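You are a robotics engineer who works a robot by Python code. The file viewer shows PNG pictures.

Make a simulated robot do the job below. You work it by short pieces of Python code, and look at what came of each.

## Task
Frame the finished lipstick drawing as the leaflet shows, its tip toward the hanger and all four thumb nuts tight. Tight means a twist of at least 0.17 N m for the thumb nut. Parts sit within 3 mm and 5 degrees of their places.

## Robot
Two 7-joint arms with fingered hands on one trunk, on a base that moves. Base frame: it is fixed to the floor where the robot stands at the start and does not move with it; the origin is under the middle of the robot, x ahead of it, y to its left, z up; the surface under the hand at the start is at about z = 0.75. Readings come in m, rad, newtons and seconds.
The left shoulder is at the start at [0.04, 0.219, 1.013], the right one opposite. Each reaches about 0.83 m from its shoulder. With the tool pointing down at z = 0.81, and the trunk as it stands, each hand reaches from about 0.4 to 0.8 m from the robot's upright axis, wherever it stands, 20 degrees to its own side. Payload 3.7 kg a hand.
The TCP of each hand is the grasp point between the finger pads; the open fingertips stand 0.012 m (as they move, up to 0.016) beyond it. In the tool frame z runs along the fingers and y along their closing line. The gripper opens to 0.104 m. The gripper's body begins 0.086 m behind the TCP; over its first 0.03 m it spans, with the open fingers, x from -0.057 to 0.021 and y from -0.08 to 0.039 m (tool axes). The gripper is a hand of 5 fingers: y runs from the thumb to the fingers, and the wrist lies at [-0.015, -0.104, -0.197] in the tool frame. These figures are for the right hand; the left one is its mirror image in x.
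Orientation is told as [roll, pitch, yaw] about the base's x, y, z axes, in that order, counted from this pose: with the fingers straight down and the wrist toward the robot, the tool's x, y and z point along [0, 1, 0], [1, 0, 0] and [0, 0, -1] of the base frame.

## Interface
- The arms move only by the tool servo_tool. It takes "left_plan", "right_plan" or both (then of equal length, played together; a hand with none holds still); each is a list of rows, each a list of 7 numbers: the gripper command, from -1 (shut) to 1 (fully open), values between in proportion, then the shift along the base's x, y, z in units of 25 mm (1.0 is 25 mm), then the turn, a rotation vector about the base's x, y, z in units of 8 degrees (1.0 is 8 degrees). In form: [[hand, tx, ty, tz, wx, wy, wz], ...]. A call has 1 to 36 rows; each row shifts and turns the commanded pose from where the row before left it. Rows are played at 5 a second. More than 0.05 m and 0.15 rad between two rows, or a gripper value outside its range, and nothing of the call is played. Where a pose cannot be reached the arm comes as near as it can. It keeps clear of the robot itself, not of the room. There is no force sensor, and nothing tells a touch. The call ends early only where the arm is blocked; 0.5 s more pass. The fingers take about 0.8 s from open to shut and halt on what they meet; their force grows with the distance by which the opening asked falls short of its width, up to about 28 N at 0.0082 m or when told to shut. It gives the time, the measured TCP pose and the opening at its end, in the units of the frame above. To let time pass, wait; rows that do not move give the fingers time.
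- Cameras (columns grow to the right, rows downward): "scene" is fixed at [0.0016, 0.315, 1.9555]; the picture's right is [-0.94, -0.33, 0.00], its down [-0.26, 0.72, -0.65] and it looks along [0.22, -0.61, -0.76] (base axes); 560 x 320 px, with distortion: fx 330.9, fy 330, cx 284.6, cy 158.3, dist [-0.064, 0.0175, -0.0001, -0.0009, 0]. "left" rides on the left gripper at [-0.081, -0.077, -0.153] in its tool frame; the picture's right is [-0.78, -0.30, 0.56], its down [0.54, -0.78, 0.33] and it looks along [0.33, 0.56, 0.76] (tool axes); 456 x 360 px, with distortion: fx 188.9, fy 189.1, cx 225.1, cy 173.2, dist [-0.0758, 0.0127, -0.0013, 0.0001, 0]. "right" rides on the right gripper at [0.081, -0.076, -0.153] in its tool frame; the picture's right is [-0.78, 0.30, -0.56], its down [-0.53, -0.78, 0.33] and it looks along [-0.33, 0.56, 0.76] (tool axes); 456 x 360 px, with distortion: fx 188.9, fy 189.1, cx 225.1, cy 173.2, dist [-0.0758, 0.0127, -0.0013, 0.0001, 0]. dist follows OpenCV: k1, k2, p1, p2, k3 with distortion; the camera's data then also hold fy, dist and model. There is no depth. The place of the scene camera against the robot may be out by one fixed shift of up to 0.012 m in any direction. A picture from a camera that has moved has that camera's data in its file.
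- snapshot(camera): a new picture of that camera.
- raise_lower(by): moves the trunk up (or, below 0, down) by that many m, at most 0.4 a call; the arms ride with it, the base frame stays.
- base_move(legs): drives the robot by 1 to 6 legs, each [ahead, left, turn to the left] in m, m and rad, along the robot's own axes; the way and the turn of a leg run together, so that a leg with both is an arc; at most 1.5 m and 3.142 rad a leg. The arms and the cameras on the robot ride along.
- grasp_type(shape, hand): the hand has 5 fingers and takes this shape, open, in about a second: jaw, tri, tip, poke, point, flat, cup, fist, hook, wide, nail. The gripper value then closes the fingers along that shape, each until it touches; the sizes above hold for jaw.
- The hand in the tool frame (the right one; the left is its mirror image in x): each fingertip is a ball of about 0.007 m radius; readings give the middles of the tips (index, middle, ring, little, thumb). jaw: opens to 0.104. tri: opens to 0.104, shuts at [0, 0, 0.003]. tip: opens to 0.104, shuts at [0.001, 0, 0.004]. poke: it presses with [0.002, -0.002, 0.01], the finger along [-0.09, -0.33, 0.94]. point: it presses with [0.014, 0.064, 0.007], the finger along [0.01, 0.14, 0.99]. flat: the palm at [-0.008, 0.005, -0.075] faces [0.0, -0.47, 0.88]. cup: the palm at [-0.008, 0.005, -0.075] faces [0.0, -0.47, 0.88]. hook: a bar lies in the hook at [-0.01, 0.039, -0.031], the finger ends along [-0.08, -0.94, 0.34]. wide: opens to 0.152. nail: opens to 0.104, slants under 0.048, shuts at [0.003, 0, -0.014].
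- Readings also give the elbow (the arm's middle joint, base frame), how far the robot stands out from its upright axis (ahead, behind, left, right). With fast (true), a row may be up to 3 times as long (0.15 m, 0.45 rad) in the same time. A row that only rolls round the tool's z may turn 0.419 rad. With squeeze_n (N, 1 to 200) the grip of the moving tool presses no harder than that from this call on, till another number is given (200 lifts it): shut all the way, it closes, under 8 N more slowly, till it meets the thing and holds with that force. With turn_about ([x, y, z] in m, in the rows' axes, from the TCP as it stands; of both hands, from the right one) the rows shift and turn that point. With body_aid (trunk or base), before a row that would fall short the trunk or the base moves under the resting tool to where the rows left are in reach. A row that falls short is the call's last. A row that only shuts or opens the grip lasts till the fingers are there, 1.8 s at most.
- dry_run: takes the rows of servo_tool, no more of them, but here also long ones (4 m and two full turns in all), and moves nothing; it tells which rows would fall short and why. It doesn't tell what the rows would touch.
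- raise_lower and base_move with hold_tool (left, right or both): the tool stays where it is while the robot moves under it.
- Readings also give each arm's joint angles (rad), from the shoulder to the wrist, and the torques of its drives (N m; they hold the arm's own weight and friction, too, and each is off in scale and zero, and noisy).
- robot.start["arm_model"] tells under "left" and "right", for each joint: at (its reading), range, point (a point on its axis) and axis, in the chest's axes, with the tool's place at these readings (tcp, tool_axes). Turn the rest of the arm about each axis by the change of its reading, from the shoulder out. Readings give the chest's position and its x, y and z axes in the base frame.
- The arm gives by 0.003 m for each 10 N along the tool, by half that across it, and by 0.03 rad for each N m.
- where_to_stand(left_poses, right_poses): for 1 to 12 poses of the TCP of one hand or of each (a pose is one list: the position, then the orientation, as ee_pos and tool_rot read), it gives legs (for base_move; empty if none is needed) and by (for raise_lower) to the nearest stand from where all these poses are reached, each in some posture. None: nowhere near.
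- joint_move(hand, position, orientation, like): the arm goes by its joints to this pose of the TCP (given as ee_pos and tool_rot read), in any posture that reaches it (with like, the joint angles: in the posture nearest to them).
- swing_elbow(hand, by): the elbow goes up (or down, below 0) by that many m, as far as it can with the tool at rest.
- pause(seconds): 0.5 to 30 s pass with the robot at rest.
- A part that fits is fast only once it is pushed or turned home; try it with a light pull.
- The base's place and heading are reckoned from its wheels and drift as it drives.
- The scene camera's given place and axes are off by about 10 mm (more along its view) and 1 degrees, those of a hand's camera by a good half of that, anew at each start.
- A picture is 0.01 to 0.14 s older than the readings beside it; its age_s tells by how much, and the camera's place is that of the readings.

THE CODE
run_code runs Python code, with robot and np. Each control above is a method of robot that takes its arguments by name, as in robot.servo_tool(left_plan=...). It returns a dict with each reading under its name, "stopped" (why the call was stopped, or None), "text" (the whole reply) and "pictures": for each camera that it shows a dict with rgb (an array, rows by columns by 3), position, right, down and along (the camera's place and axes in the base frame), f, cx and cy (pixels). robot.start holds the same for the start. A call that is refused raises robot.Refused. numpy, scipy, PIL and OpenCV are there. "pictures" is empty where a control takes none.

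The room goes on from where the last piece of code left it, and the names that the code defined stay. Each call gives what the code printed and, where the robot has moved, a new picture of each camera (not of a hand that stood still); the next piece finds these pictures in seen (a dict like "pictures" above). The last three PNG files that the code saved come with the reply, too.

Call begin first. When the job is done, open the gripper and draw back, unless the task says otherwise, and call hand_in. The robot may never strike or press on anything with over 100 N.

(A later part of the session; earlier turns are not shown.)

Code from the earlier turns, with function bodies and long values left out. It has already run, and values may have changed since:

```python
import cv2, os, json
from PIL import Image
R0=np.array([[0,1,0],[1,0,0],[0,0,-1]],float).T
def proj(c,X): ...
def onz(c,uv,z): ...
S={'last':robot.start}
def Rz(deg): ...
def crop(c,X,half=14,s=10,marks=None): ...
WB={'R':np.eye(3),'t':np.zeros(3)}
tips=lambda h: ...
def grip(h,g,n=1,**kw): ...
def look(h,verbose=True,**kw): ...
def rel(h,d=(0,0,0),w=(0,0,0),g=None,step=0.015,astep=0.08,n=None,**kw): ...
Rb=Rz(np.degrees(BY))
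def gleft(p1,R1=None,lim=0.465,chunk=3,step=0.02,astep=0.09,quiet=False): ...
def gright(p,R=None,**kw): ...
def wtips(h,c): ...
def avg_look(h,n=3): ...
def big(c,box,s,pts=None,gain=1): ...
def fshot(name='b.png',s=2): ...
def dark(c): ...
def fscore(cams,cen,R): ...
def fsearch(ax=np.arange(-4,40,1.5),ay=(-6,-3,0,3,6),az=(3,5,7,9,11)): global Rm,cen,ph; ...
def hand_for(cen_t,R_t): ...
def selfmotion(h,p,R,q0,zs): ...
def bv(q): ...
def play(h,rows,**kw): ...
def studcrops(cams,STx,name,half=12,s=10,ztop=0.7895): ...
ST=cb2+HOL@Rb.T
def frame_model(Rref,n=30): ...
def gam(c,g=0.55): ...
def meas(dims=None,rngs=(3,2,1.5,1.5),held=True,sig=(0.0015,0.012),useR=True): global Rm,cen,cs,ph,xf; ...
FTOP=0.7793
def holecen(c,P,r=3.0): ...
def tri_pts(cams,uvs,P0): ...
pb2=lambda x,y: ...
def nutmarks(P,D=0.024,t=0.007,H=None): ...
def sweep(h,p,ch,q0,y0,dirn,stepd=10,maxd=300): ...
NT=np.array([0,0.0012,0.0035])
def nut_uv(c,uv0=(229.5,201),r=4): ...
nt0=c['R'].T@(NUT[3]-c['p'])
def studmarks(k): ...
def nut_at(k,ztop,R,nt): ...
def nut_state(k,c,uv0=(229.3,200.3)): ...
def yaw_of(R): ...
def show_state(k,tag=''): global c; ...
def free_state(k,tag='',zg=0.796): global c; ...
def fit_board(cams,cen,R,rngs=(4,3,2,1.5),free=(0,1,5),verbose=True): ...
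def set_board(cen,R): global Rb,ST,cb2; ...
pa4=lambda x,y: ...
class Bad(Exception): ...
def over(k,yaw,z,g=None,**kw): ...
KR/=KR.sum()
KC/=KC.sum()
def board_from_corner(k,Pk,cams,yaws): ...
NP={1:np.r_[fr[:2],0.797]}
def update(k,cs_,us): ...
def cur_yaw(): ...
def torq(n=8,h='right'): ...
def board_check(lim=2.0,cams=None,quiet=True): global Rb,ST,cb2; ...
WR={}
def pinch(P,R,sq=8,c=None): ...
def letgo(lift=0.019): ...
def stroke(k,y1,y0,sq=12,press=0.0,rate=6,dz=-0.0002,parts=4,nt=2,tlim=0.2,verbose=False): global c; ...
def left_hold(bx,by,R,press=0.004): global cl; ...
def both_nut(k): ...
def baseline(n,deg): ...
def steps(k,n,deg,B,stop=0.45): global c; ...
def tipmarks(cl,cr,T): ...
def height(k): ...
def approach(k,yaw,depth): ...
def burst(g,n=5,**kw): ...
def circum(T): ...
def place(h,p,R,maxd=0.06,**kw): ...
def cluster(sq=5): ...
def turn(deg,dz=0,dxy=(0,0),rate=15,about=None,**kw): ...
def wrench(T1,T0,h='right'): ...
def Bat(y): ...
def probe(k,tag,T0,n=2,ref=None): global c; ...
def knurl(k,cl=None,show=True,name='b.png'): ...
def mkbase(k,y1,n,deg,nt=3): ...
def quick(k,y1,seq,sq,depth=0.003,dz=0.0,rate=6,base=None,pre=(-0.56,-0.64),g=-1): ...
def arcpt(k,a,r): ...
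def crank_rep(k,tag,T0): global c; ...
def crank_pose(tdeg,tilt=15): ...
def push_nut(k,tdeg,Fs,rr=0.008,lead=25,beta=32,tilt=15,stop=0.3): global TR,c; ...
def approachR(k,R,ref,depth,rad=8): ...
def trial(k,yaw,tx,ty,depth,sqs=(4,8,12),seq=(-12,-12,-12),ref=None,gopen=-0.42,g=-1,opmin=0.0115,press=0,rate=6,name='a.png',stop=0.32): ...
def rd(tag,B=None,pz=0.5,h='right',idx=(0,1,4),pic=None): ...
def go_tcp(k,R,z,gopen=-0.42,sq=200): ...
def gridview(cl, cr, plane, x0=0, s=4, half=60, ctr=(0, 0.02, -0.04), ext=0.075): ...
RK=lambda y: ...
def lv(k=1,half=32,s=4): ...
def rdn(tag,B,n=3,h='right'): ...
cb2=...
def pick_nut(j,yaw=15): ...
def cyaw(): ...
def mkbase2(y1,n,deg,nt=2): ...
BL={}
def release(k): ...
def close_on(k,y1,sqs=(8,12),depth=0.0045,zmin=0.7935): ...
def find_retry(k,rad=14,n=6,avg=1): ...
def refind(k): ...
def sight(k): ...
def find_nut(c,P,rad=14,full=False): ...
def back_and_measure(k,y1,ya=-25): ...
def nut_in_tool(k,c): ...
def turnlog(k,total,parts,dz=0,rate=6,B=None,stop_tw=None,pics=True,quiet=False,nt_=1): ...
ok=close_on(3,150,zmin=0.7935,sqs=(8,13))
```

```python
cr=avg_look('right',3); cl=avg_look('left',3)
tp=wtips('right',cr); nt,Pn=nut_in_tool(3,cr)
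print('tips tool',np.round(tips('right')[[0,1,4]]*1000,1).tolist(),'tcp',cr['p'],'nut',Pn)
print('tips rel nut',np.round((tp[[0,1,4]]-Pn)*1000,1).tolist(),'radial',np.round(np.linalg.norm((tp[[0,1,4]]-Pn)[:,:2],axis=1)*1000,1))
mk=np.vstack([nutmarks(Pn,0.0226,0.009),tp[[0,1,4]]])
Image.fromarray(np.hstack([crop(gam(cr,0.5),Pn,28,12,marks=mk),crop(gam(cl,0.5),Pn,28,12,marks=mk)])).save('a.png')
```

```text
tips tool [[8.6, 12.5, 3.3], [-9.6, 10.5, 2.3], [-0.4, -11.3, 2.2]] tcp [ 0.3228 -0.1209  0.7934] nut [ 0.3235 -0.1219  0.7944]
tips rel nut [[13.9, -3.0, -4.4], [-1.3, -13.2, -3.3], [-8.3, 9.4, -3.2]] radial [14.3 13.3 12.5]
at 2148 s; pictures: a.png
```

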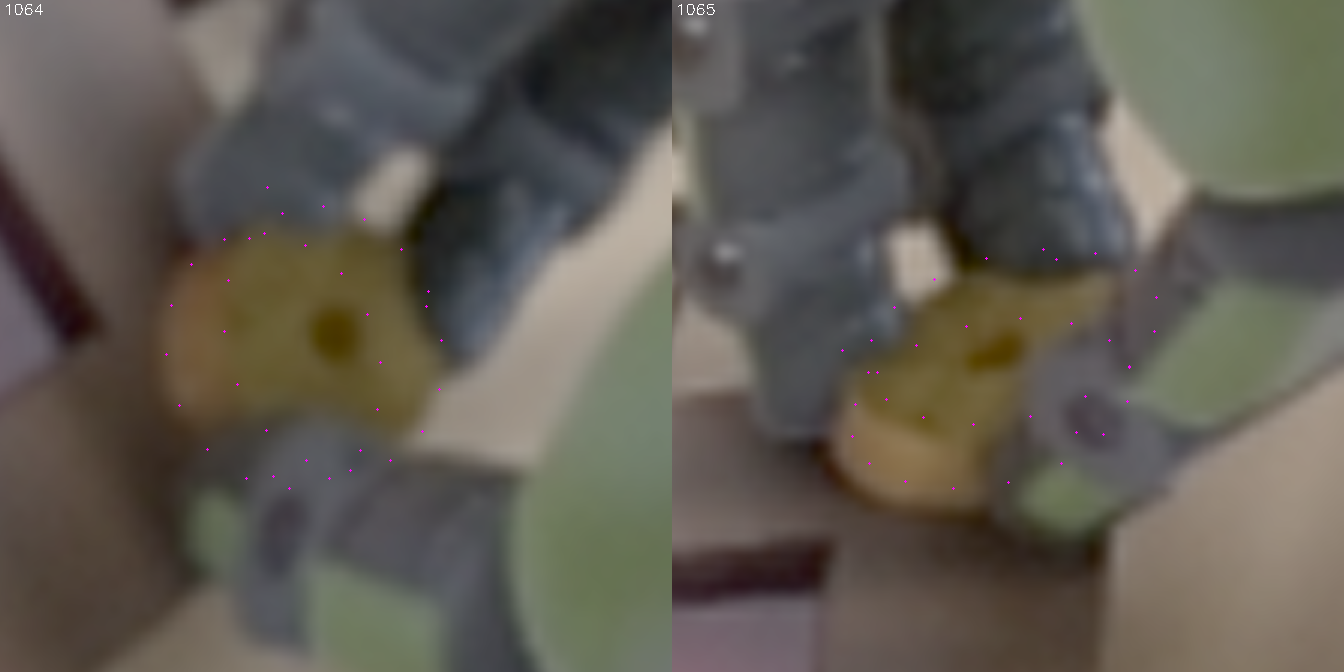

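```python
B=BL[3](-50); WR['p0']=np.array(S['last']['right_ee_pos'])
ok=True
for sq in (18,23,28):
    grip('right',-1,1,squeeze_n=sq); r,w=rd('%dN'%sq,B,0); r,w=rd('%dN'%sq,B)
    if r['right_opening']<0.008 or abs(r['right_ee_pos'][2]-WR['p0'][2])>0.003: ok=False; break
if ok:
    why=turnlog(3,80,4,B=BL[3],nt_=2,pics=False); print(why)
    if not why: print(turnlog(3,-80,8,B=BL[3],nt_=2))
```

```text
18N     t2148.2 dp [-1.1 -1.5 -0.1] yaw -50.4 op 12.3 F [1 1 2] tw 0.08 tips [[9.5, 11.7, 2.7], [-9.4, 10.8, 3.0], [-0.3, -12.0, 2.6]]
18N     t2148.7 dp [-1.1 -1.5 -0.1] yaw -50.4 op 12.2 F [2 1 3] tw 0.09 tips [[9.5, 11.7, 2.7], [-9.4, 10.8, 3.0], [-0.3, -12.0, 2.6]]
23N     t2149.4 dp [-0.8 -1.4  0. ] yaw -50.4 op 10.8 F [1 2 4] tw 0.04 tips [[9.6, 13.3, 3.4], [-8.9, 10.2, 2.1], [-0.3, -12.0, 2.6]]
23N     t2149.9 dp [-0.9 -1.6  0. ] yaw -50.4 op 10.4 F [2 1 3] tw 0.06 tips [[9.1, 11.9, 4.5], [-8.9, 10.2, 2.1], [-0.3, -12.0, 2.6]]
28N     t2150.4 dp [-0.7 -1.2  0. ] yaw -50.4 op 9.9 F [1 1 3] tw 0.03 tips [[8.9, 13.0, 4.3], [-10.3, 9.7, 3.0], [-0.5, -10.5, 1.6]]
28N     t2150.9 dp [-0.6 -1.4  0.1] yaw -50.4 op 9.5 F [1 1 2] tw 0.11 tips [[8.9, 13.0, 4.3], [-10.3, 9.7, 3.0], [-0.2, -12.6, 1.3]]
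yaw  -30 z 794.1 op 5.1 nut [0.8 0.4] x [ 7.3 -7.8  9.8] y [17.2 -2.2 -8.8] F [ 4  2 -1] tw 0.09 t7 0.23 board -0.4 [4.8 3.2]
grip
at 2153 s; pictures: scene, right
```

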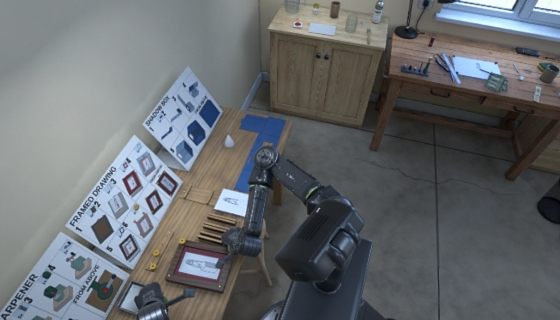

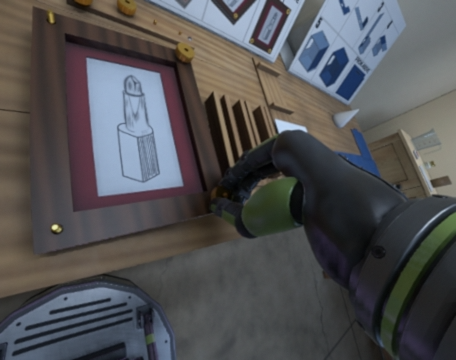

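```python
grip('right',-0.2,1,squeeze_n=8); rel('right',[0,0,0.022],step=0.007)
c=look('right',False); print(board_check(cams=[c]),cb2); NP[3][:2]=ST[3,:2]; refind(3)
P=back_and_measure(3,150); print(ST[3])
cl=avg_look('left',2)
Image.fromarray(np.hstack([crop(gam(cl,0.5),np.r_[ST[j,:2],0.788],22,12,marks=nutmarks(np.r_[ST[j,:2],0.7938],0.0226,0.009)) for j in (1,3)])).save('a.png')
```

```text
(np.float64(10.879868601896574), np.float64(1.8103829725919365)) [ 0.417  -0.034   0.7643]
nut [ 336.15 -117.06  795.4 ] res 1.1
[ 0.3363 -0.1177  0.7643]
at 2162 s; pictures: scene, right, a.png
```

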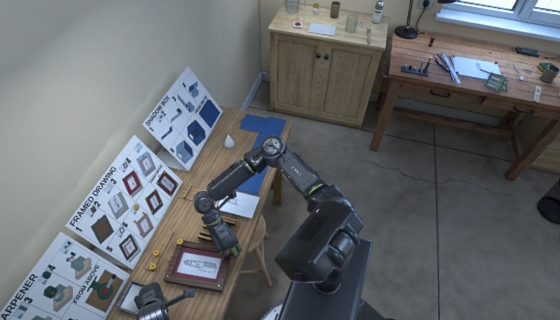

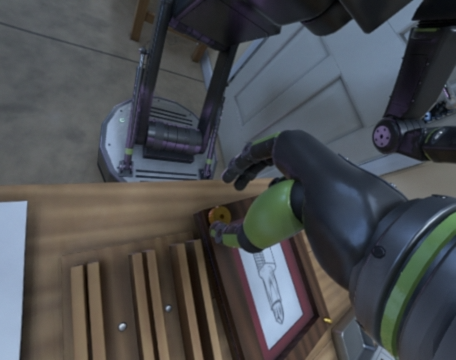

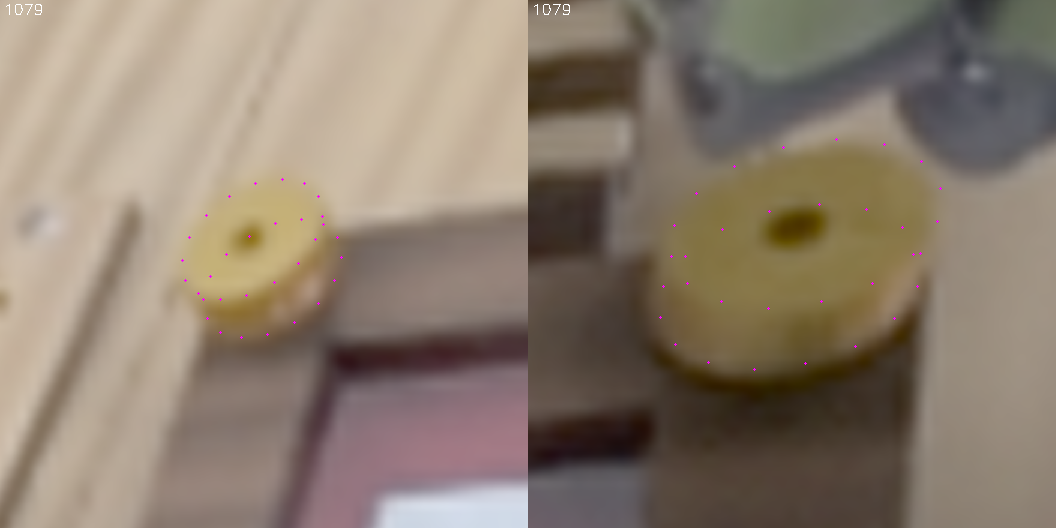

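```python
NP[3][2]=0.7942
def probe_close(k,yaw,z=0.7935,sqs=(6,13),til=None,keep_=False,shape_idx=(0,1,4)):
    R=Rz(yaw)@R0; turn(yaw-cyaw(),rate=12); refind(k)
    c,e=approachR(k,R,NT,NP[k][2]+NT[2]-z); B=torq(1)[0]; p0=np.array(S['last']['right_ee_pos']); WR['p0']=p0; out='yaw %4.0f z %.1f e %s'%(yaw,c['p'][2]*1000,np.round(e[:2]*1000,1))
    for sq in sqs:
        t0=S['last']['time_s']; grip('right',-1,1,squeeze_n=sq); r=S['last']; dt=r['time_s']-t0; w=wrench(np.array(r['right_joint torques']),B); dz=(r['right_ee_pos'][2]-p0[2])*1000
        c=look('right',False); tp=tips('right')[list(shape_idx)]
        try: nt,Pn=nut_in_tool(k,c)
        except Bad: nt=c['R'].T@(NP[k]-c['p'])
        out+=' | %dN %.1fs dz %.1f Fz %.0f op %.0f rad %s'%(sq,dt,dz,w[2],r['right_opening']*1000,np.round(np.linalg.norm((tp-nt)[:,:2],axis=1)*1000,1))
        if til is not None: til.append(big(gam(c,0.6),(205,175,255,225),3))
        if dz>4: break
    print(out)
    if not keep_: grip('right',-0.35,1,squeeze_n=6); rel('right',[0,0,0.02],step=0.007)
    return dz
til=[]
for yaw in (120,100,80,60,40,20): probe_close(3,yaw,til=til)
print(board_check(),cb2)
Image.fromarray(np.hstack(til)).save('a.png')
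```

```text
yaw  120 z 793.0 e [ 0.5 -0.3] | 6N 1.9s dz 0.0 Fz -1 op 17 rad [17.3 16.8 18.1] | 13N 0.7s dz -0.1 Fz 1 op 16 rad [15.9 16.7 17.2]
yaw  100 z 793.3 e [0.4 0.3] | 6N 1.5s dz 0.0 Fz -2 op 14 rad [15.4 14.2 17.9] | 13N 0.7s dz -0.2 Fz -1 op 15 rad [15.8 14.5 16.5]
yaw   80 z 793.8 e [-0.5  0.2] | 6N 1.3s dz -1.0 Fz -2 op 17 rad [18.2 17.1 17.5] | 13N 0.7s dz -1.5 Fz 1 op 18 rad [17.7 16.5 17.3]
yaw   60 z 793.7 e [-0.5 -0.2] | 6N 1.3s dz -1.0 Fz -1 op 16 rad [16.8 17.8 16.8] | 13N 0.7s dz -1.2 Fz 0 op 15 rad [16.7 16.4 16.4]
yaw   40 z 794.0 e [0.  0.1] | 6N 1.5s dz -0.2 Fz 1 op 18 rad [17.1 16.9 18.1] | 13N 0.7s dz -0.3 Fz 2 op 16 rad [16.4 16.8 16.6]
yaw   20 z 792.9 e [-0.1  0.2] | 6N 1.3s dz -0.2 Fz -1 op 17 rad [18.  17.2 16.8] | 13N 0.7s dz -0.3 Fz 0 op 16 rad [16.8 16.  16. ]
(np.float64(10.923367571008699), np.float64(0.04349896911212525)) [ 0.4172 -0.0343  0.7643]
at 2211 s; pictures: scene, right, a.png
```

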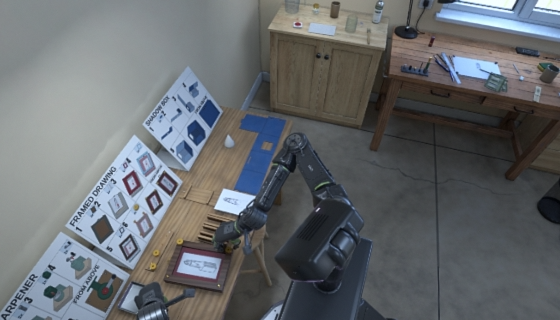

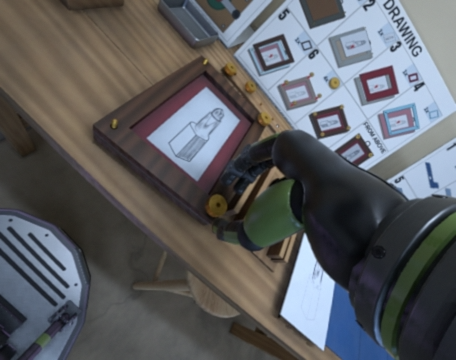

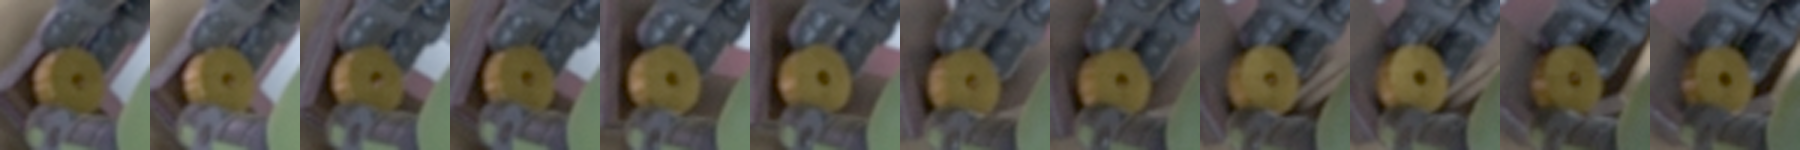

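```python
turn(156-cyaw(),rate=12)
dz=probe_close(3,150,keep_=True)
if dz<3: print(turnlog(3,-200,10,dz=-0.0003,B=BL[3],stop_tw=0.3,nt_=2))
```

```text
yaw  150 z 794.1 e [-1.  0.] | 6N 1.5s dz 0.1 Fz 0 op 18 rad [16.6 16.8 17.2] | 13N 0.7s dz 0.0 Fz -1 op 17 rad [15.9 16.6 16.7]
yaw  130 z 793.6 op 15.6 nut [-0.4  0.6] x [ 8.9 -9.2 -3.8] y [ 12.8  14.2 -16. ] F [2 3 0] tw 0.09 t7 -0.06 board 0.3 [ 0.5 -0.6]
yaw  110 z 793.8 op 15.1 nut [-0.7  0.3] x [ 8.9 -9.2 -2.3] y [ 12.8  14.2 -16.1] F [1 2 1] tw 0.11 t7 0.03 board 0.1 [ 0.4 -0.5]
yaw   90 z 793.9 op 15.2 nut [-0.5  0.1] x [ 9.8 -9.2 -1.5] y [ 13.   14.2 -15.4] F [2 1 1] tw 0.18 t7 0.09 board 0.1 [ 0.4 -0.7]
yaw   70 z 793.3 op 15.5 nut [-2.1 -0.1] x [ 8.9 -9.2  4.1] y [ 11.5  14.2 -14.7] F [ 4  1 -1] tw 0.24 t7 0.06 board 0.2 [ 1.9 -0.6]
yaw   50 z 793.8 op 15.4 nut [-6.3  0.4] x [ 7.7 -8.3 -3.4] y [  9.5  17.5 -15.6] F [ 2 -2  2] tw 0.19 t7 0.07 board 1.1 [ 4.  -1.6]
yaw   30 z 794.5 op 14.8 nut [-6.3  0.4] x [ 6.7 -9.1  2.3] y [  4.3  15.5 -10.7] F [ 1 -6  0] tw 0.13 t7 -0.15 board 2.0 [ 4.4 -3.2]
yaw   10 z 794.6 op 13.4 nut [-11.1   2. ] x [ 7.  -6.7 -0.6] y [  4.1  16.4 -11.8] F [ 0 -8  1] tw 0.10 t7 -0.20 board 1.9 [ 4.1 -2.8]
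yaw  -10 z 796.0 op 13.6 nut [-11.1   2. ] x [ 6.8 -8.2  2.8] y [ 2.9 14.7 -9.7] F [ -6 -10   3] tw 0.16 t7 -0.28 board 1.7 [ 3.3 -3.2]
yaw  -30 z 796.7 op 4.8 nut [-11.1   2. ] x [ 7.7 -9.2  2.2] y [ 4.5  5.  -2.7] F [-6 -1  1] tw 0.11 t7 -0.08 board 0.1 [ 5.7 -5.4]
board
at 2237 s; pictures: scene, right, a.png
```

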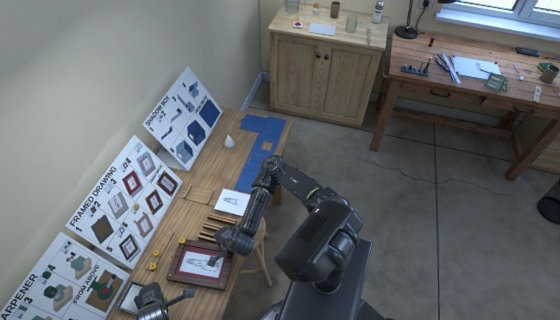

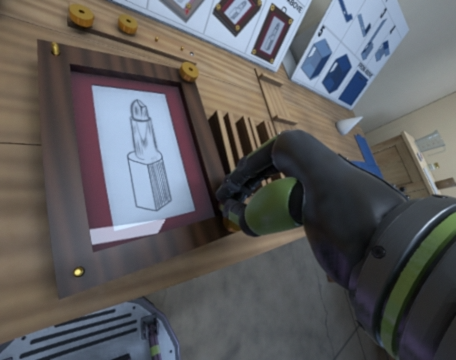

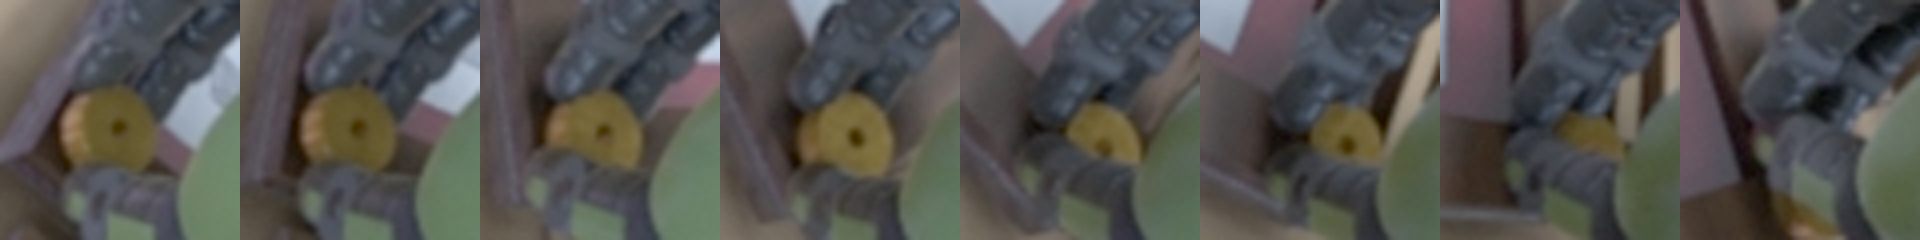

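```python
grip('right',-0.1,1,squeeze_n=6); rel('right',[0,0,0.022],step=0.007)
c=look('right',False); print(board_check(cams=[c]),cb2); NP[3][:2]=ST[3,:2]; NP[1][:2]=ST[1,:2]
R=Rz(10)@R0; gright(NP[3]+[0,0,0.02]-R@NT,R,quiet=True); grip('right',-0.35,1); refind(3)
til=[]
for yaw in (10,30,50,70): probe_close(3,yaw,til=til)
print(board_check(),cb2)
Image.fromarray(np.hstack(til)).save('a.png')
```

```text
(np.float64(10.800548834276524), np.float64(-0.4202958726450525)) [ 0.4231 -0.0394  0.7643]
yaw   10 z 793.5 e [ 0.2 -0.4] | 6N 1.3s dz 0.1 Fz -1 op 19 rad [17.1 17.4 18.7] | 13N 0.7s dz 0.3 Fz 1 op 16 rad [16.7 16.4 16.6]
yaw   30 z 793.5 e [-0.4 -0.1] | 6N 1.5s dz -0.1 Fz 0 op 20 rad [18.7 17.4 17.5] | 13N 0.7s dz -0.2 Fz 2 op 18 rad [17.4 16.8 17.1]
yaw   50 z 793.2 e [ 0.4 -0.2] | 6N 1.5s dz 0.1 Fz 0 op 17 rad [17.2 16.2 17.4] | 13N 0.7s dz -0.1 Fz 0 op 16 rad [15.5 16.2 16.1]
yaw   70 z 793.4 e [-0.4  0.2] | 6N 1.5s dz 1.4 Fz 1 op 16 rad [16.5 17.6 17.2] | 13N 0.7s dz 1.0 Fz 2 op 17 rad [16.1 16.9 16.9]
(np.float64(10.756458679455063), np.float64(-0.04409015482146117)) [ 0.4229 -0.0394  0.7643]
at 2276 s; pictures: scene, right, a.png
```

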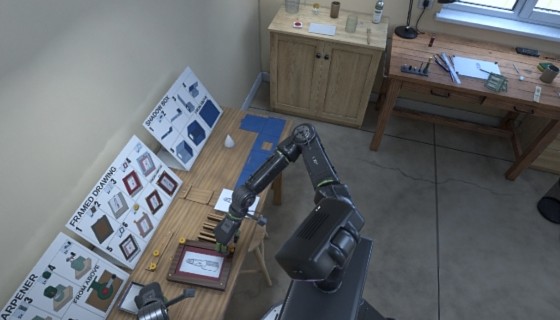

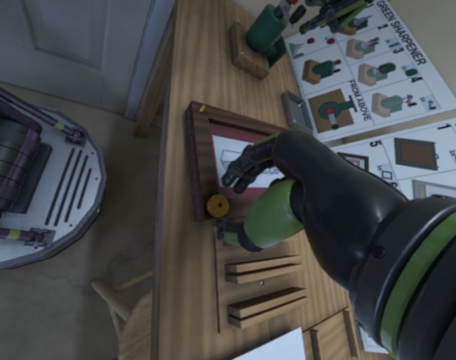

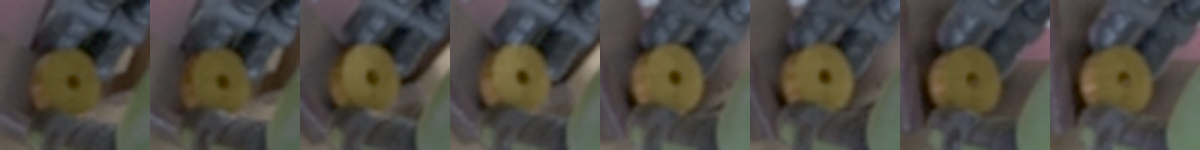

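```python
def tighten(k,y1,sq,steps=(-20,-15,-15,-15),z=0.7935,rate=8,xoff=0.0,press=0.0,sq0=6,nread=3,offlim=0.003,name='a.png',twlim=0.45):
    R=Rz(y1)@R0; ref=NT+[xoff,0,0]; WR['ref']=NT
    grip('right',-0.35,1,squeeze_n=sq0)
    turn(y1+6-cyaw(),rate=12); turn(-6,rate=6); refind(k)
    c,e=approachR(k,R,ref,NP[k][2]+NT[2]-z); p0=np.array(S['last']['right_ee_pos']); board_check(cams=[c]); cb0=cb2.copy(); til=[]; recs=[]
    print('k%d yaw %.0f sq %d z %.1f e %s'%(k,y1,sq,c['p'][2]*1000,np.round(e[:2]*1000,1)))
    why=None
    for s_ in [sq0]+([13] if sq>15 else [])+[sq]:
        grip('right',-1,1,squeeze_n=s_); r=S['last']
        if r['right_ee_pos'][2]-p0[2]>0.0035 or r['right_opening']<0.009: why='jump at %d'%s_; break
    if why is None:
        if press: rel('right',[0,0,-press],n=1)
        c=look('right',False)
        try: nt,Pn=nut_in_tool(k,c)
        except Bad: nt=NT.copy()
        til.append(big(gam(c,0.6),(200,170,260,230),4)); print('  closed nut',np.round(nt[:2]*1000,1),'op %.1f'%(S['last']['right_opening']*1000))
        for d in steps:
            turn(d,rate=rate,about=np.r_[0.5*nt[:2]+0.5*ref[:2],NT[2]]); r=S['last']; tp=tips('right'); Ts=[r['right_joint torques']]; y=np.degrees(r['right_tool_rot'][2])%360; y=(y+90)%360-90
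            if nread>1: Ts+=list(torq(nread-1))
            c=look('right',False); lost=False
            try: nt,Pn=nut_in_tool(k,c)
            except Bad: lost=True
            ws=[wrench(np.array(T),BL[k](y)) for T in Ts]; w=np.mean(ws,0); recs.append((y,np.mean(Ts,0)))
            print('  yaw %4.0f dz %.1f op %.1f nut %s x %s y %s F %s tw %s = %.2f'%(y,(r['right_ee_pos'][2]-p0[2])*1000,r['right_opening']*1000,np.round(nt[:2]*1000,1),np.round(tp[[0,1,4],0]*1000,1),np.round(tp[[0,1,4],1]*1000,1),np.round(w[:3]).astype(int),np.round([-v[5] for v in ws],2),-w[5]))
            til.append(big(gam(c,0.6),(200,170,260,230),4))
            if lost or abs(nt[0]-xoff)>offlim: why='off'; break
            if r['right_ee_pos'][2]-p0[2]>0.0035 or r['right_opening']<0.009: why='jump'; break
            if -w[5]>twlim: why='twist'; break
    grip('right',-0.25,1,squeeze_n=sq0)
    if recs:
        T0=torq(4).mean(0); w=wrench(recs[-1][1],T0); print('  against released: tw %.2f F %s (baseline says %.2f)'%(-w[5],np.round(w[:3],1),-wrench(T0,BL[k](recs[-1][0]))[5]))
    rel('right',[0,0,0.02],step=0.007); c=look('right',False); board_check(cams=[c]); print('  ',why,'board moved',np.round((cb2-cb0)[:2]*1000,1),'at',np.round(cb2[:2]*1000,1))
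    for j in range(4):
        if j in NP: NP[j][:2]+=(cb2-cb0)[:2] if j==k else ST[j,:2]-NP[j][:2]
    if til and name: Image.fromarray(np.hstack(til[-8:])).save(name)
    return why
tighten(3,110,16)
```

```text
k3 yaw 110 sq 16 z 793.5 e [-0.5 -0.3]
  closed nut [0.6 1.5] op 18.3
  yaw   90 dz 0.2 op 17.0 nut [0.9 1.2] x [ 8.6 -9.2 -3. ] y [ 14.1  14.1 -16.1] F [0 0 3] tw [0.06 0.16 0.11] = 0.11
  yaw   75 dz -0.3 op 16.7 nut [0.  0.7] x [ 8.6 -9.2 -1.7] y [ 14.1  14.1 -14.4] F [ 2 -1  2] tw [0.22 0.26 0.28] = 0.25
  yaw   60 dz -0.2 op 15.9 nut [-0.   0.7] x [ 8.6 -9.2  0.4] y [ 14.1  14.1 -15.5] F [ 3  0 -1] tw [0.35 0.34 0.33] = 0.34
  yaw   45 dz 0.3 op 15.8 nut [-0.8  0.2] x [ 8.6 -9.2 -0.2] y [ 14.1  14.1 -16.5] F [ 3 -2  0] tw [0.3  0.37 0.36] = 0.35
  against released: tw 0.29 F [ 3.7 -1.2 -0.6] (baseline says 0.05)
   None board moved [ 0.2 -0.6] at [423.1 -39.9]
at 2296 s; pictures: scene, right, a.png
```

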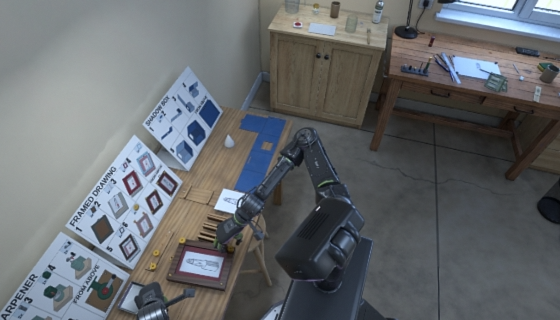

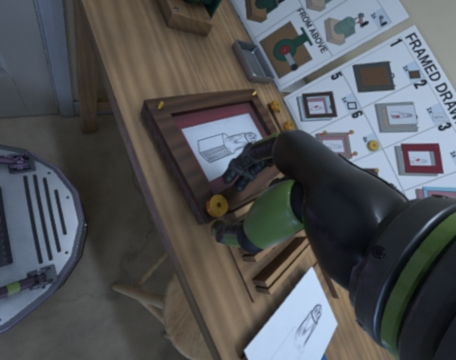

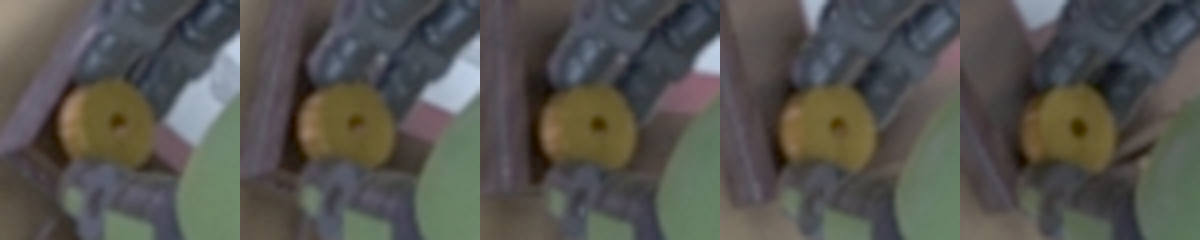

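```python
def goto_nut(k,yaw,hi=0.045):
    c=look('right',False); rel('right',[0,0,max(0.0,0.794+hi-c['p'][2])],step=0.012)
    R=Rz(yaw)@R0; gright(NP[k]+[0,0,hi]-R@NT,R,quiet=True,astep=0.12); gright(NP[k]+[0,0,0.02]-R@NT,R,quiet=True)
grip('right',-0.35,1); NP[1]=np.r_[ST[1,:2],0.7938]
goto_nut(1,60); refind(1); print(NP[1],ST[1])
BL[1]=mkbase2(105,7,-20,nt=3)
tighten(1,100,16)
```

```text
[ 0.5189 -0.0894  0.7938] [ 0.5291 -0.0876  0.7643]
[[105.    18.23   0.28   4.39   0.7    0.96   0.1   -0.03   1.37   0.32  -1.5    0.73   2.1   -1.36  -1.54]
 [ 85.    16.91   0.49   5.32   0.44   0.72   0.45  -0.05   1.39   0.49  -1.56   1.06   2.04  -1.06  -1.1 ]
 [ 65.    16.18   0.55   5.88  -0.05   0.43   0.69  -0.04   1.45   0.58  -1.7    1.29   1.88  -0.78  -0.6 ]
 [ 45.    15.96  -0.13   5.95  -1.02   0.06   0.85  -0.05   1.56   0.61  -1.86   1.47   1.51  -0.62   0.12]
 [ 25.    15.98   0.43   5.87  -0.94  -0.29   0.64  -0.08   1.59   0.59  -1.92   1.57   1.09  -0.72   0.83]
 [  5.    16.01   0.11   5.96  -0.48  -0.54   0.29  -0.04   1.56   0.54  -1.87   1.61   0.89  -0.99   1.29]
 [-15.    15.91   0.35   5.41  -0.64  -0.72   0.08  -0.04   1.55   0.44  -1.86   1.58   0.86  -1.24   1.64]
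 [-35.    16.2    0.14   4.99  -1.    -0.79  -0.15  -0.05   1.51   0.32  -1.82   1.47   0.9   -1.48   1.88]]
k1 yaw 100 sq 16 z 793.9 e [-0.3  0.1]
  closed nut [1.6 1.7] op 16.6
  yaw   80 dz 0.4 op 15.7 nut [0.1 2.1] x [ 9.8 -8.3 -1. ] y [ 14.7  15.3 -14.3] F [ 3 -1  2] tw [0.19 0.12 0.16] = 0.16
  yaw   65 dz 0.5 op 15.6 nut [-1.3  1.4] x [ 8.3 -8.3 -2.7] y [ 12.4  15.3 -14.7] F [2 1 2] tw [0.3  0.24 0.29] = 0.28
  yaw   50 dz 2.7 op 11.7 nut [-1.3  1.4] x [ 7.4 -8.9  8.5] y [10.1  8.2  0.4] F [-1 -3 -1] tw [-0.01  0.03  0.07] = 0.03
  against released: tw 0.07 F [-1.5 -3.7 -1. ] (baseline says -0.04)
   off board moved [ -5.  -10.5] at [418.  -49.6]
at 2342 s; pictures: scene, right, a.png
```

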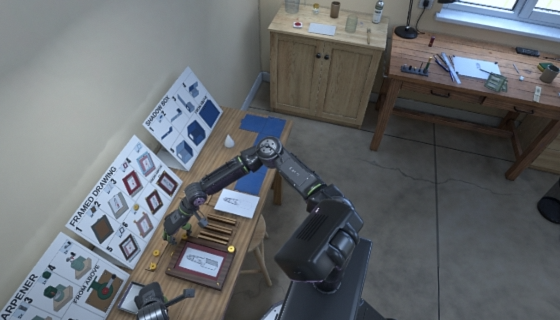

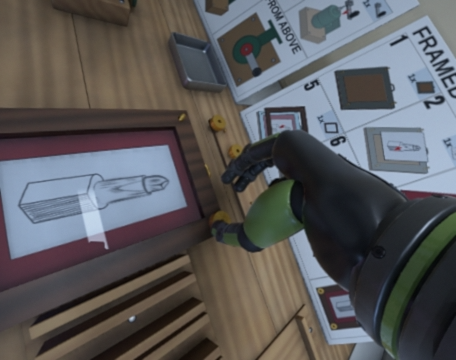

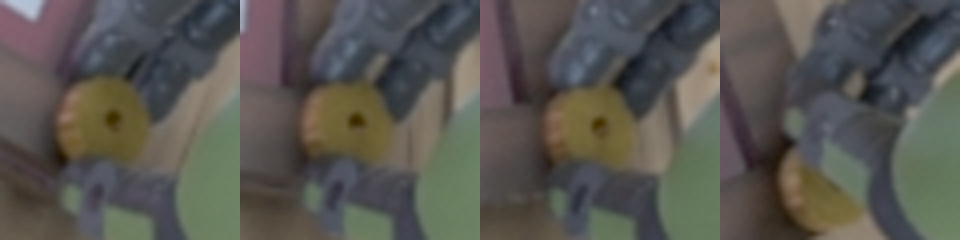

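```python
gright(np.array([0.45,-0.17,0.875]),Rz(-15)@R0,quiet=True,astep=0.12)
cr=avg_look('right',2); cl=avg_look('left',2)
def fmarks():
    o=[]
    for a,b in (((-.108,-.08),(.108,-.08)),((.108,-.08),(.108,.08)),((.108,.08),(-.108,.08)),((-.108,.08),(-.108,-.08))):
        o+= [np.r_[(cb2+Rb@np.r_[np.array(a)+(np.array(b)-a)*t,0])[:2],FTOP] for t in np.linspace(0,1,20)]
    return np.vstack([o,np.c_[ST[:,:2],np.full(4,0.7895)]])
Image.fromarray(np.hstack([big(gam(c,0.6),(0,0,456,360),2,fmarks()) for c in (cr,cl)])).save('a.png')
```

```text
at 2344 s; pictures: scene, right, a.png
```

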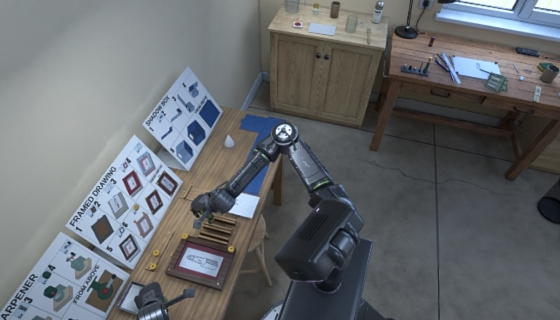

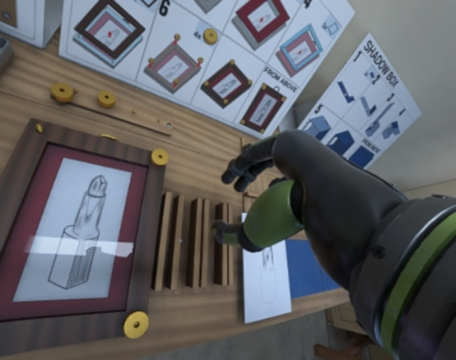

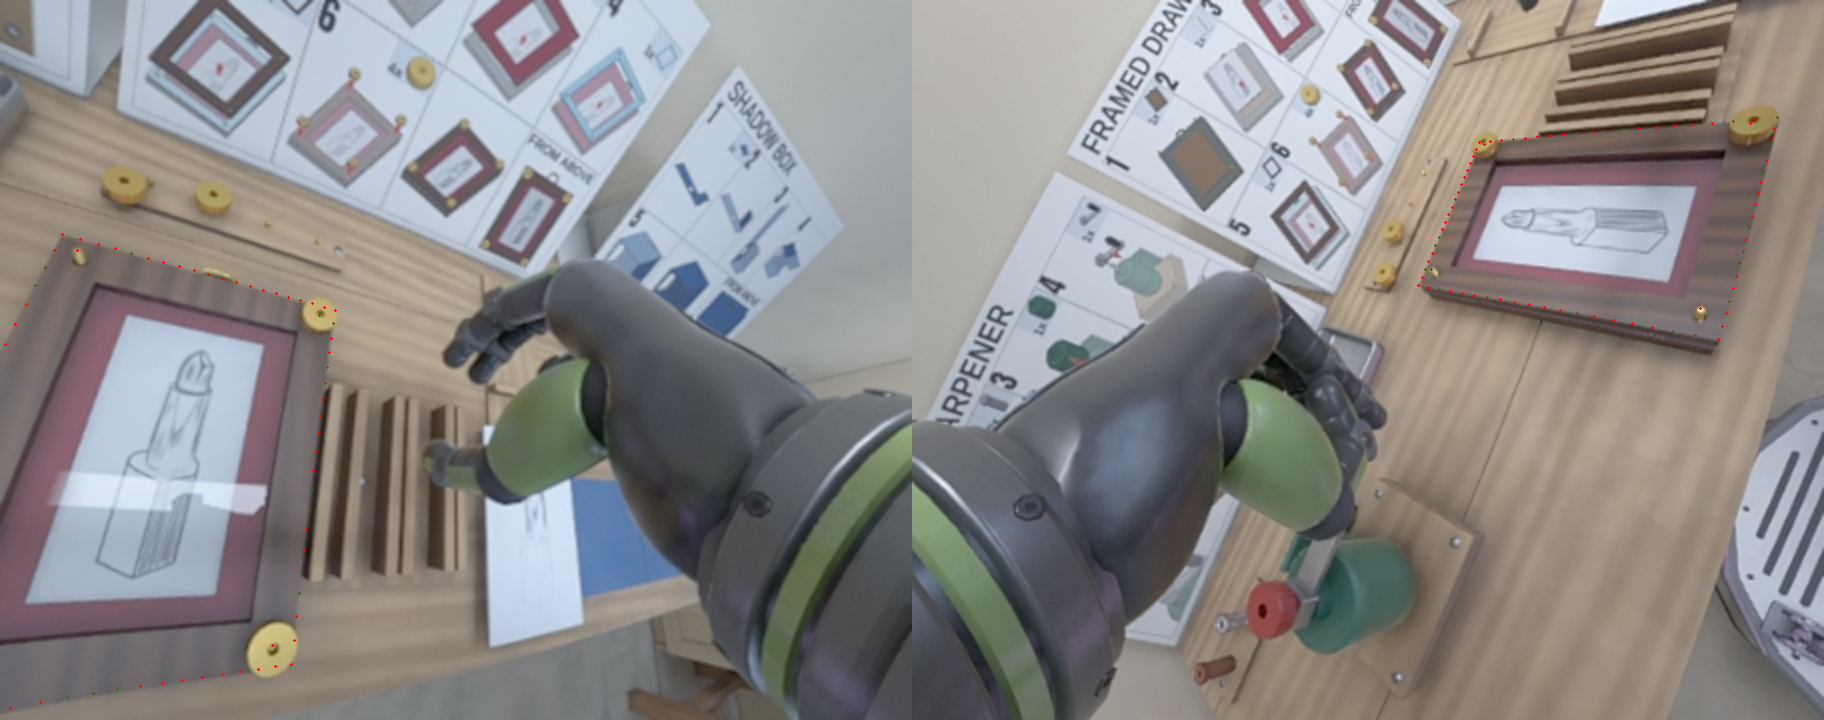

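```python
print(board_check(cams=[cr]),cb2)
pL=np.array([0.45,0.205,0.98]); RLs=Rz(-25)@R0
rel('left',[0,0,0.08],step=0.02)
for t in (0.5,1.0):
    cl=look('left',False); gleft(cl['p']+(pL-cl['p'])*t,Rz(-35+10*t)@R0,quiet=True); print(S['last']['left_elbow'],S['last']['stands out'])
    if S['last']['stands out'][2]+0.015>0.45: break
grip('right',-0.3,1,squeeze_n=6)
uv,c2=pick_nut(1)
```

```text
(np.float64(4.777720653561681), np.float64(0.0001817784717568216)) [ 0.4169 -0.0495  0.7643]
left stands out 0.4832 -> elbow down
[0.2262, 0.3385, 0.9282] [0.56, 0.371, 0.39, 0.501]
[0.2212, 0.3719, 0.9473] [0.56, 0.371, 0.432, 0.501]
nut [ 0.5932 -0.0168  0.7719] [ 0.5935 -0.017   0.7719]
err [-0.5 -0.1  0.6]
op 0.0156
op 0.0129 hole px [228.9298 202.2156] [[9.5, 11.6, 5.0], [-9.3, 14.4, 4.2], [0.2, -17.4, 3.1]]
at 2361 s; pictures: scene, right, left, a.png
```

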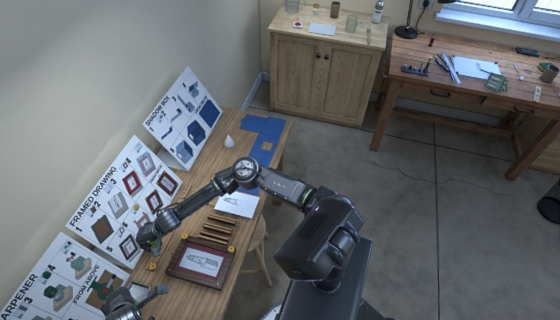

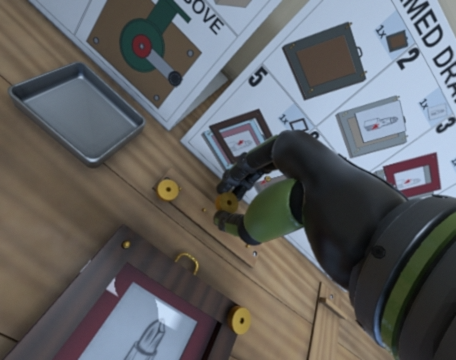

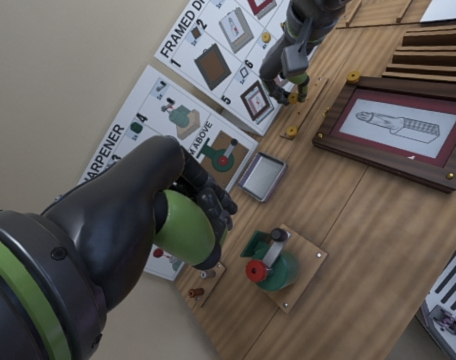

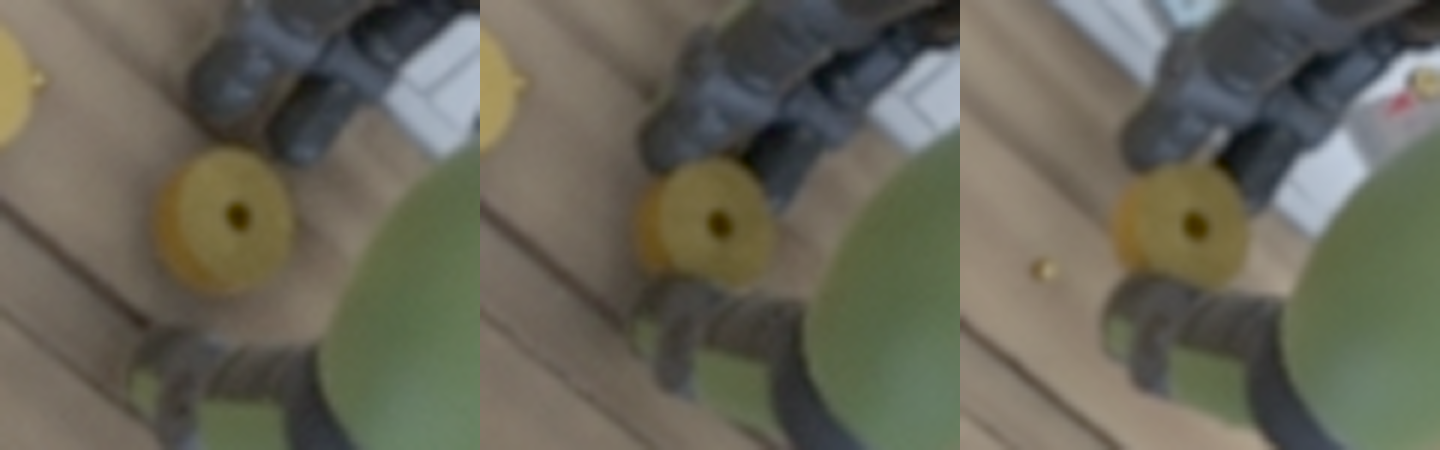

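```python
def held_nt(c,uv0=(229,201)):
    uv=nut_uv(c,uv0); P=onz(c,uv,(c['p']+c['R']@nt0)[2]).ravel(); return c['R'].T@(P-c['p']),uv
nt,uv=held_nt(c2); print(nt,uv)
k=2; VS=[]
gright(np.array([0.45,-0.01,0.86]),Rz(30)@R0,quiet=True,astep=0.1)
for yaw in (30,120):
    R=Rz(yaw)@R0
    gright(nut_at(k,0.822,R,nt),R,quiet=True,astep=0.1); VS.append(avg_look('right',2)); print(held_nt(VS[-1]))
print(board_check(cams=VS),cb2,ST[k])
cl=avg_look('left',2); c=VS[-1]; nt,uv=held_nt(c); Pn=c['p']+c['R']@nt
Image.fromarray(np.hstack([crop(gam(c,0.6),np.r_[ST[k,:2],0.795],24,12,marks=np.vstack([studmarks(k),nutmarks(c['p']+c['R']@held_nt(c)[0],0.0226,0.009)])) for c in VS]+[crop(gam(cl,0.6),np.r_[ST[k,:2],0.80],24,12,marks=np.vstack([studmarks(k),nutmarks(Pn,0.0226,0.009)]))])).save('a.png')
```

```text
[-0.0003 -0.0009 -0.001 ] [228.9298 202.2156]
(array([-0.0006, -0.0009, -0.001 ]), array([229.1658, 202.346 ]))
(array([-0.0004, -0.0011, -0.001 ]), array([228.9979, 202.381 ]))
(np.float64(4.920638933468304), np.float64(0.1429182799066231)) [ 0.4173 -0.0492  0.7643] [0.3169 0.0094 0.7643]
at 2369 s; pictures: scene, right, a.png
```

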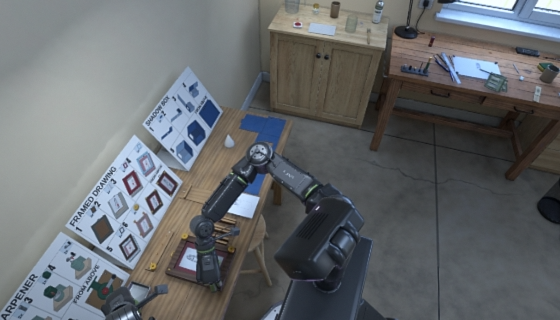

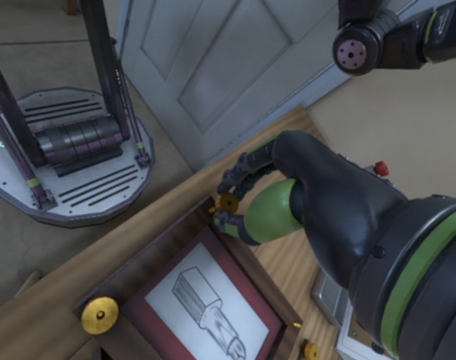

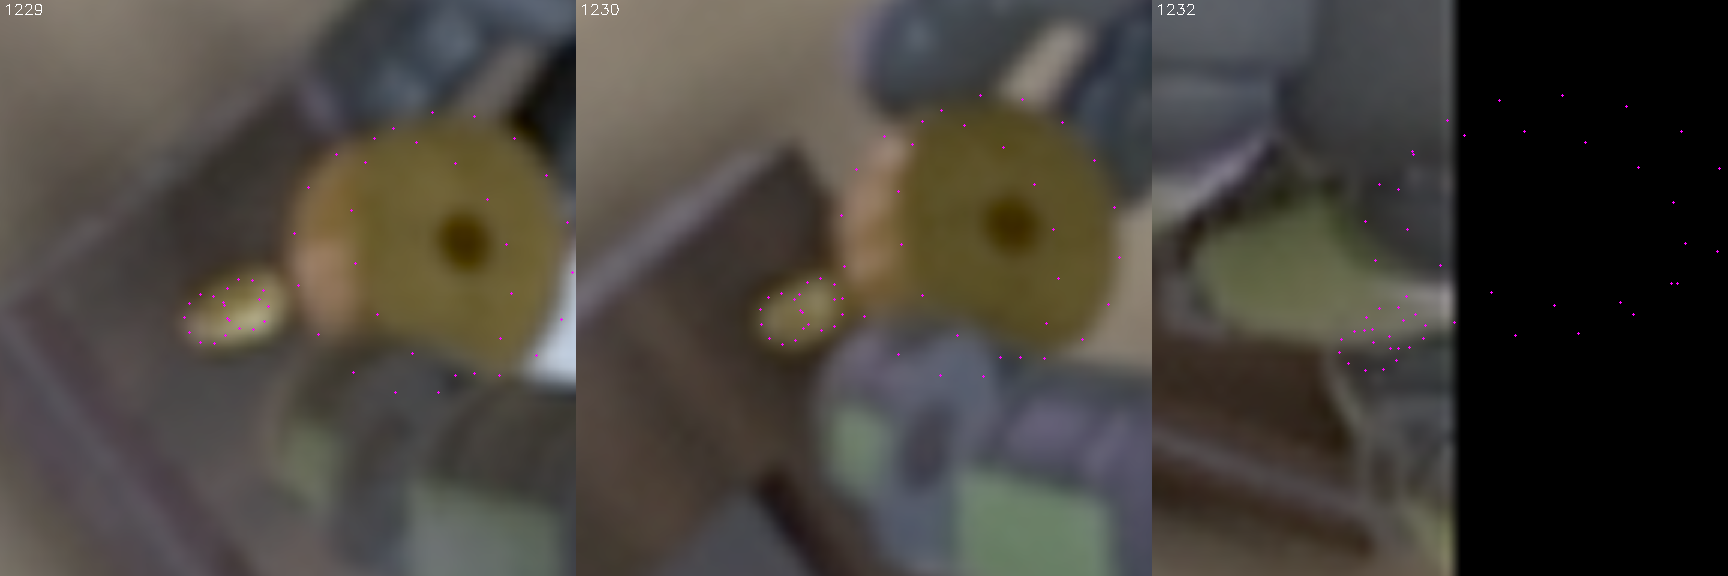

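```python
def seat_nut(k,yaw,nt):
    R=Rz(yaw)@R0; grip('right',-1,1,squeeze_n=8)
    c=place('right',nut_at(k,0.8065,R,nt),R,tol=0.0005,n=4); uv0=held_nt(c)[1]
    B=torq(2).mean(0); WR['ref']=NT; til=[]
    for i in range(9):
        c=look('right',False); e=nut_at(k,0.8,R,nt)-c['p']; e[2]=0; top=(c['p']+c['R']@nt)[2]
        dz=0.0015 if (np.linalg.norm(e)<0.001 or top<0.802) else 0.0004
        rel('right',WB['R'].T@(0.5*e+[0,0,-dz]),n=1); c=look('right',False); w=wrench(np.array(S['last']['right_joint torques']),B)
        uv,z,res=nut_state(k,c,uv0); top=(c['p']+c['R']@nt)[2]
        print(i,'tcp z %.1f'%(c['p'][2]*1000),'top %.1f'%(top*1000),'xy err',np.round((nut_at(k,0.8,R,nt)-c['p'])[:2]*1000,1),'uv',np.round(uv,1),'z by sight %.1f res %.1f'%(z*1000,res),'F',np.round(w[:3]),'op %.1f'%(S['last']['right_opening']*1000))
        til.append(big(gam(c,0.6),(205,175,255,225),4))
        if w[2]<-3.5 or np.linalg.norm(uv-uv0)>1.8 or top<0.7958: break
    Image.fromarray(np.hstack(til)).save('a.png')
seat_nut(2,120,nt)
```

```text
placed err mm [-0.7 -1.3 -0.5] deg 0.19
0 tcp z 806.2 top 807.2 xy err [0.1 0.9] uv [228.8 202.4] z by sight 805.7 res 0.1 F [-0.  0. -0.] op 13.7
1 tcp z 806.1 top 807.1 xy err [ 1.7 -0.7] uv [228.8 202.4] z by sight 807.1 res 1.9 F [-0.  0. -1.] op 13.7
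2 tcp z 804.8 top 805.8 xy err [-0.4 -1.4] uv [228.8 202.1] z by sight 807.5 res 0.3 F [-0. -0.  0.] op 13.8
3 tcp z 804.5 top 805.5 xy err [-1.3 -0.6] uv [228.9 201.9] z by sight 806.7 res 0.6 F [ 0. -0.  1.] op 13.9
4 tcp z 804.4 top 805.4 xy err [-0.7  0.7] uv [228.8 202. ] z by sight 804.6 res 0.4 F [-0. -0.  0.] op 13.9
5 tcp z 804.5 top 805.5 xy err [-0.7  0.8] uv [228.9 202. ] z by sight 804.8 res 0.5 F [-0. -0.  0.] op 13.9
6 tcp z 802.1 top 803.0 xy err [0.4 0.4] uv [229.3 202.7] z by sight 802.7 res 0.2 F [ 0.  1. -1.] op 13.9
7 tcp z 802.8 top 803.8 xy err [ 0.3 -1.4] uv [228.7 202.2] z by sight 805.2 res 1.0 F [ 1.  1. -2.] op 13.3
8 tcp z 802.7 top 803.7 xy err [ 0.3 -1.3] uv [228.9 202.1] z by sight 805.2 res 0.9 F [ 0.  1. -2.] op 13.4
at 2377 s; pictures: scene, right, a.png
```

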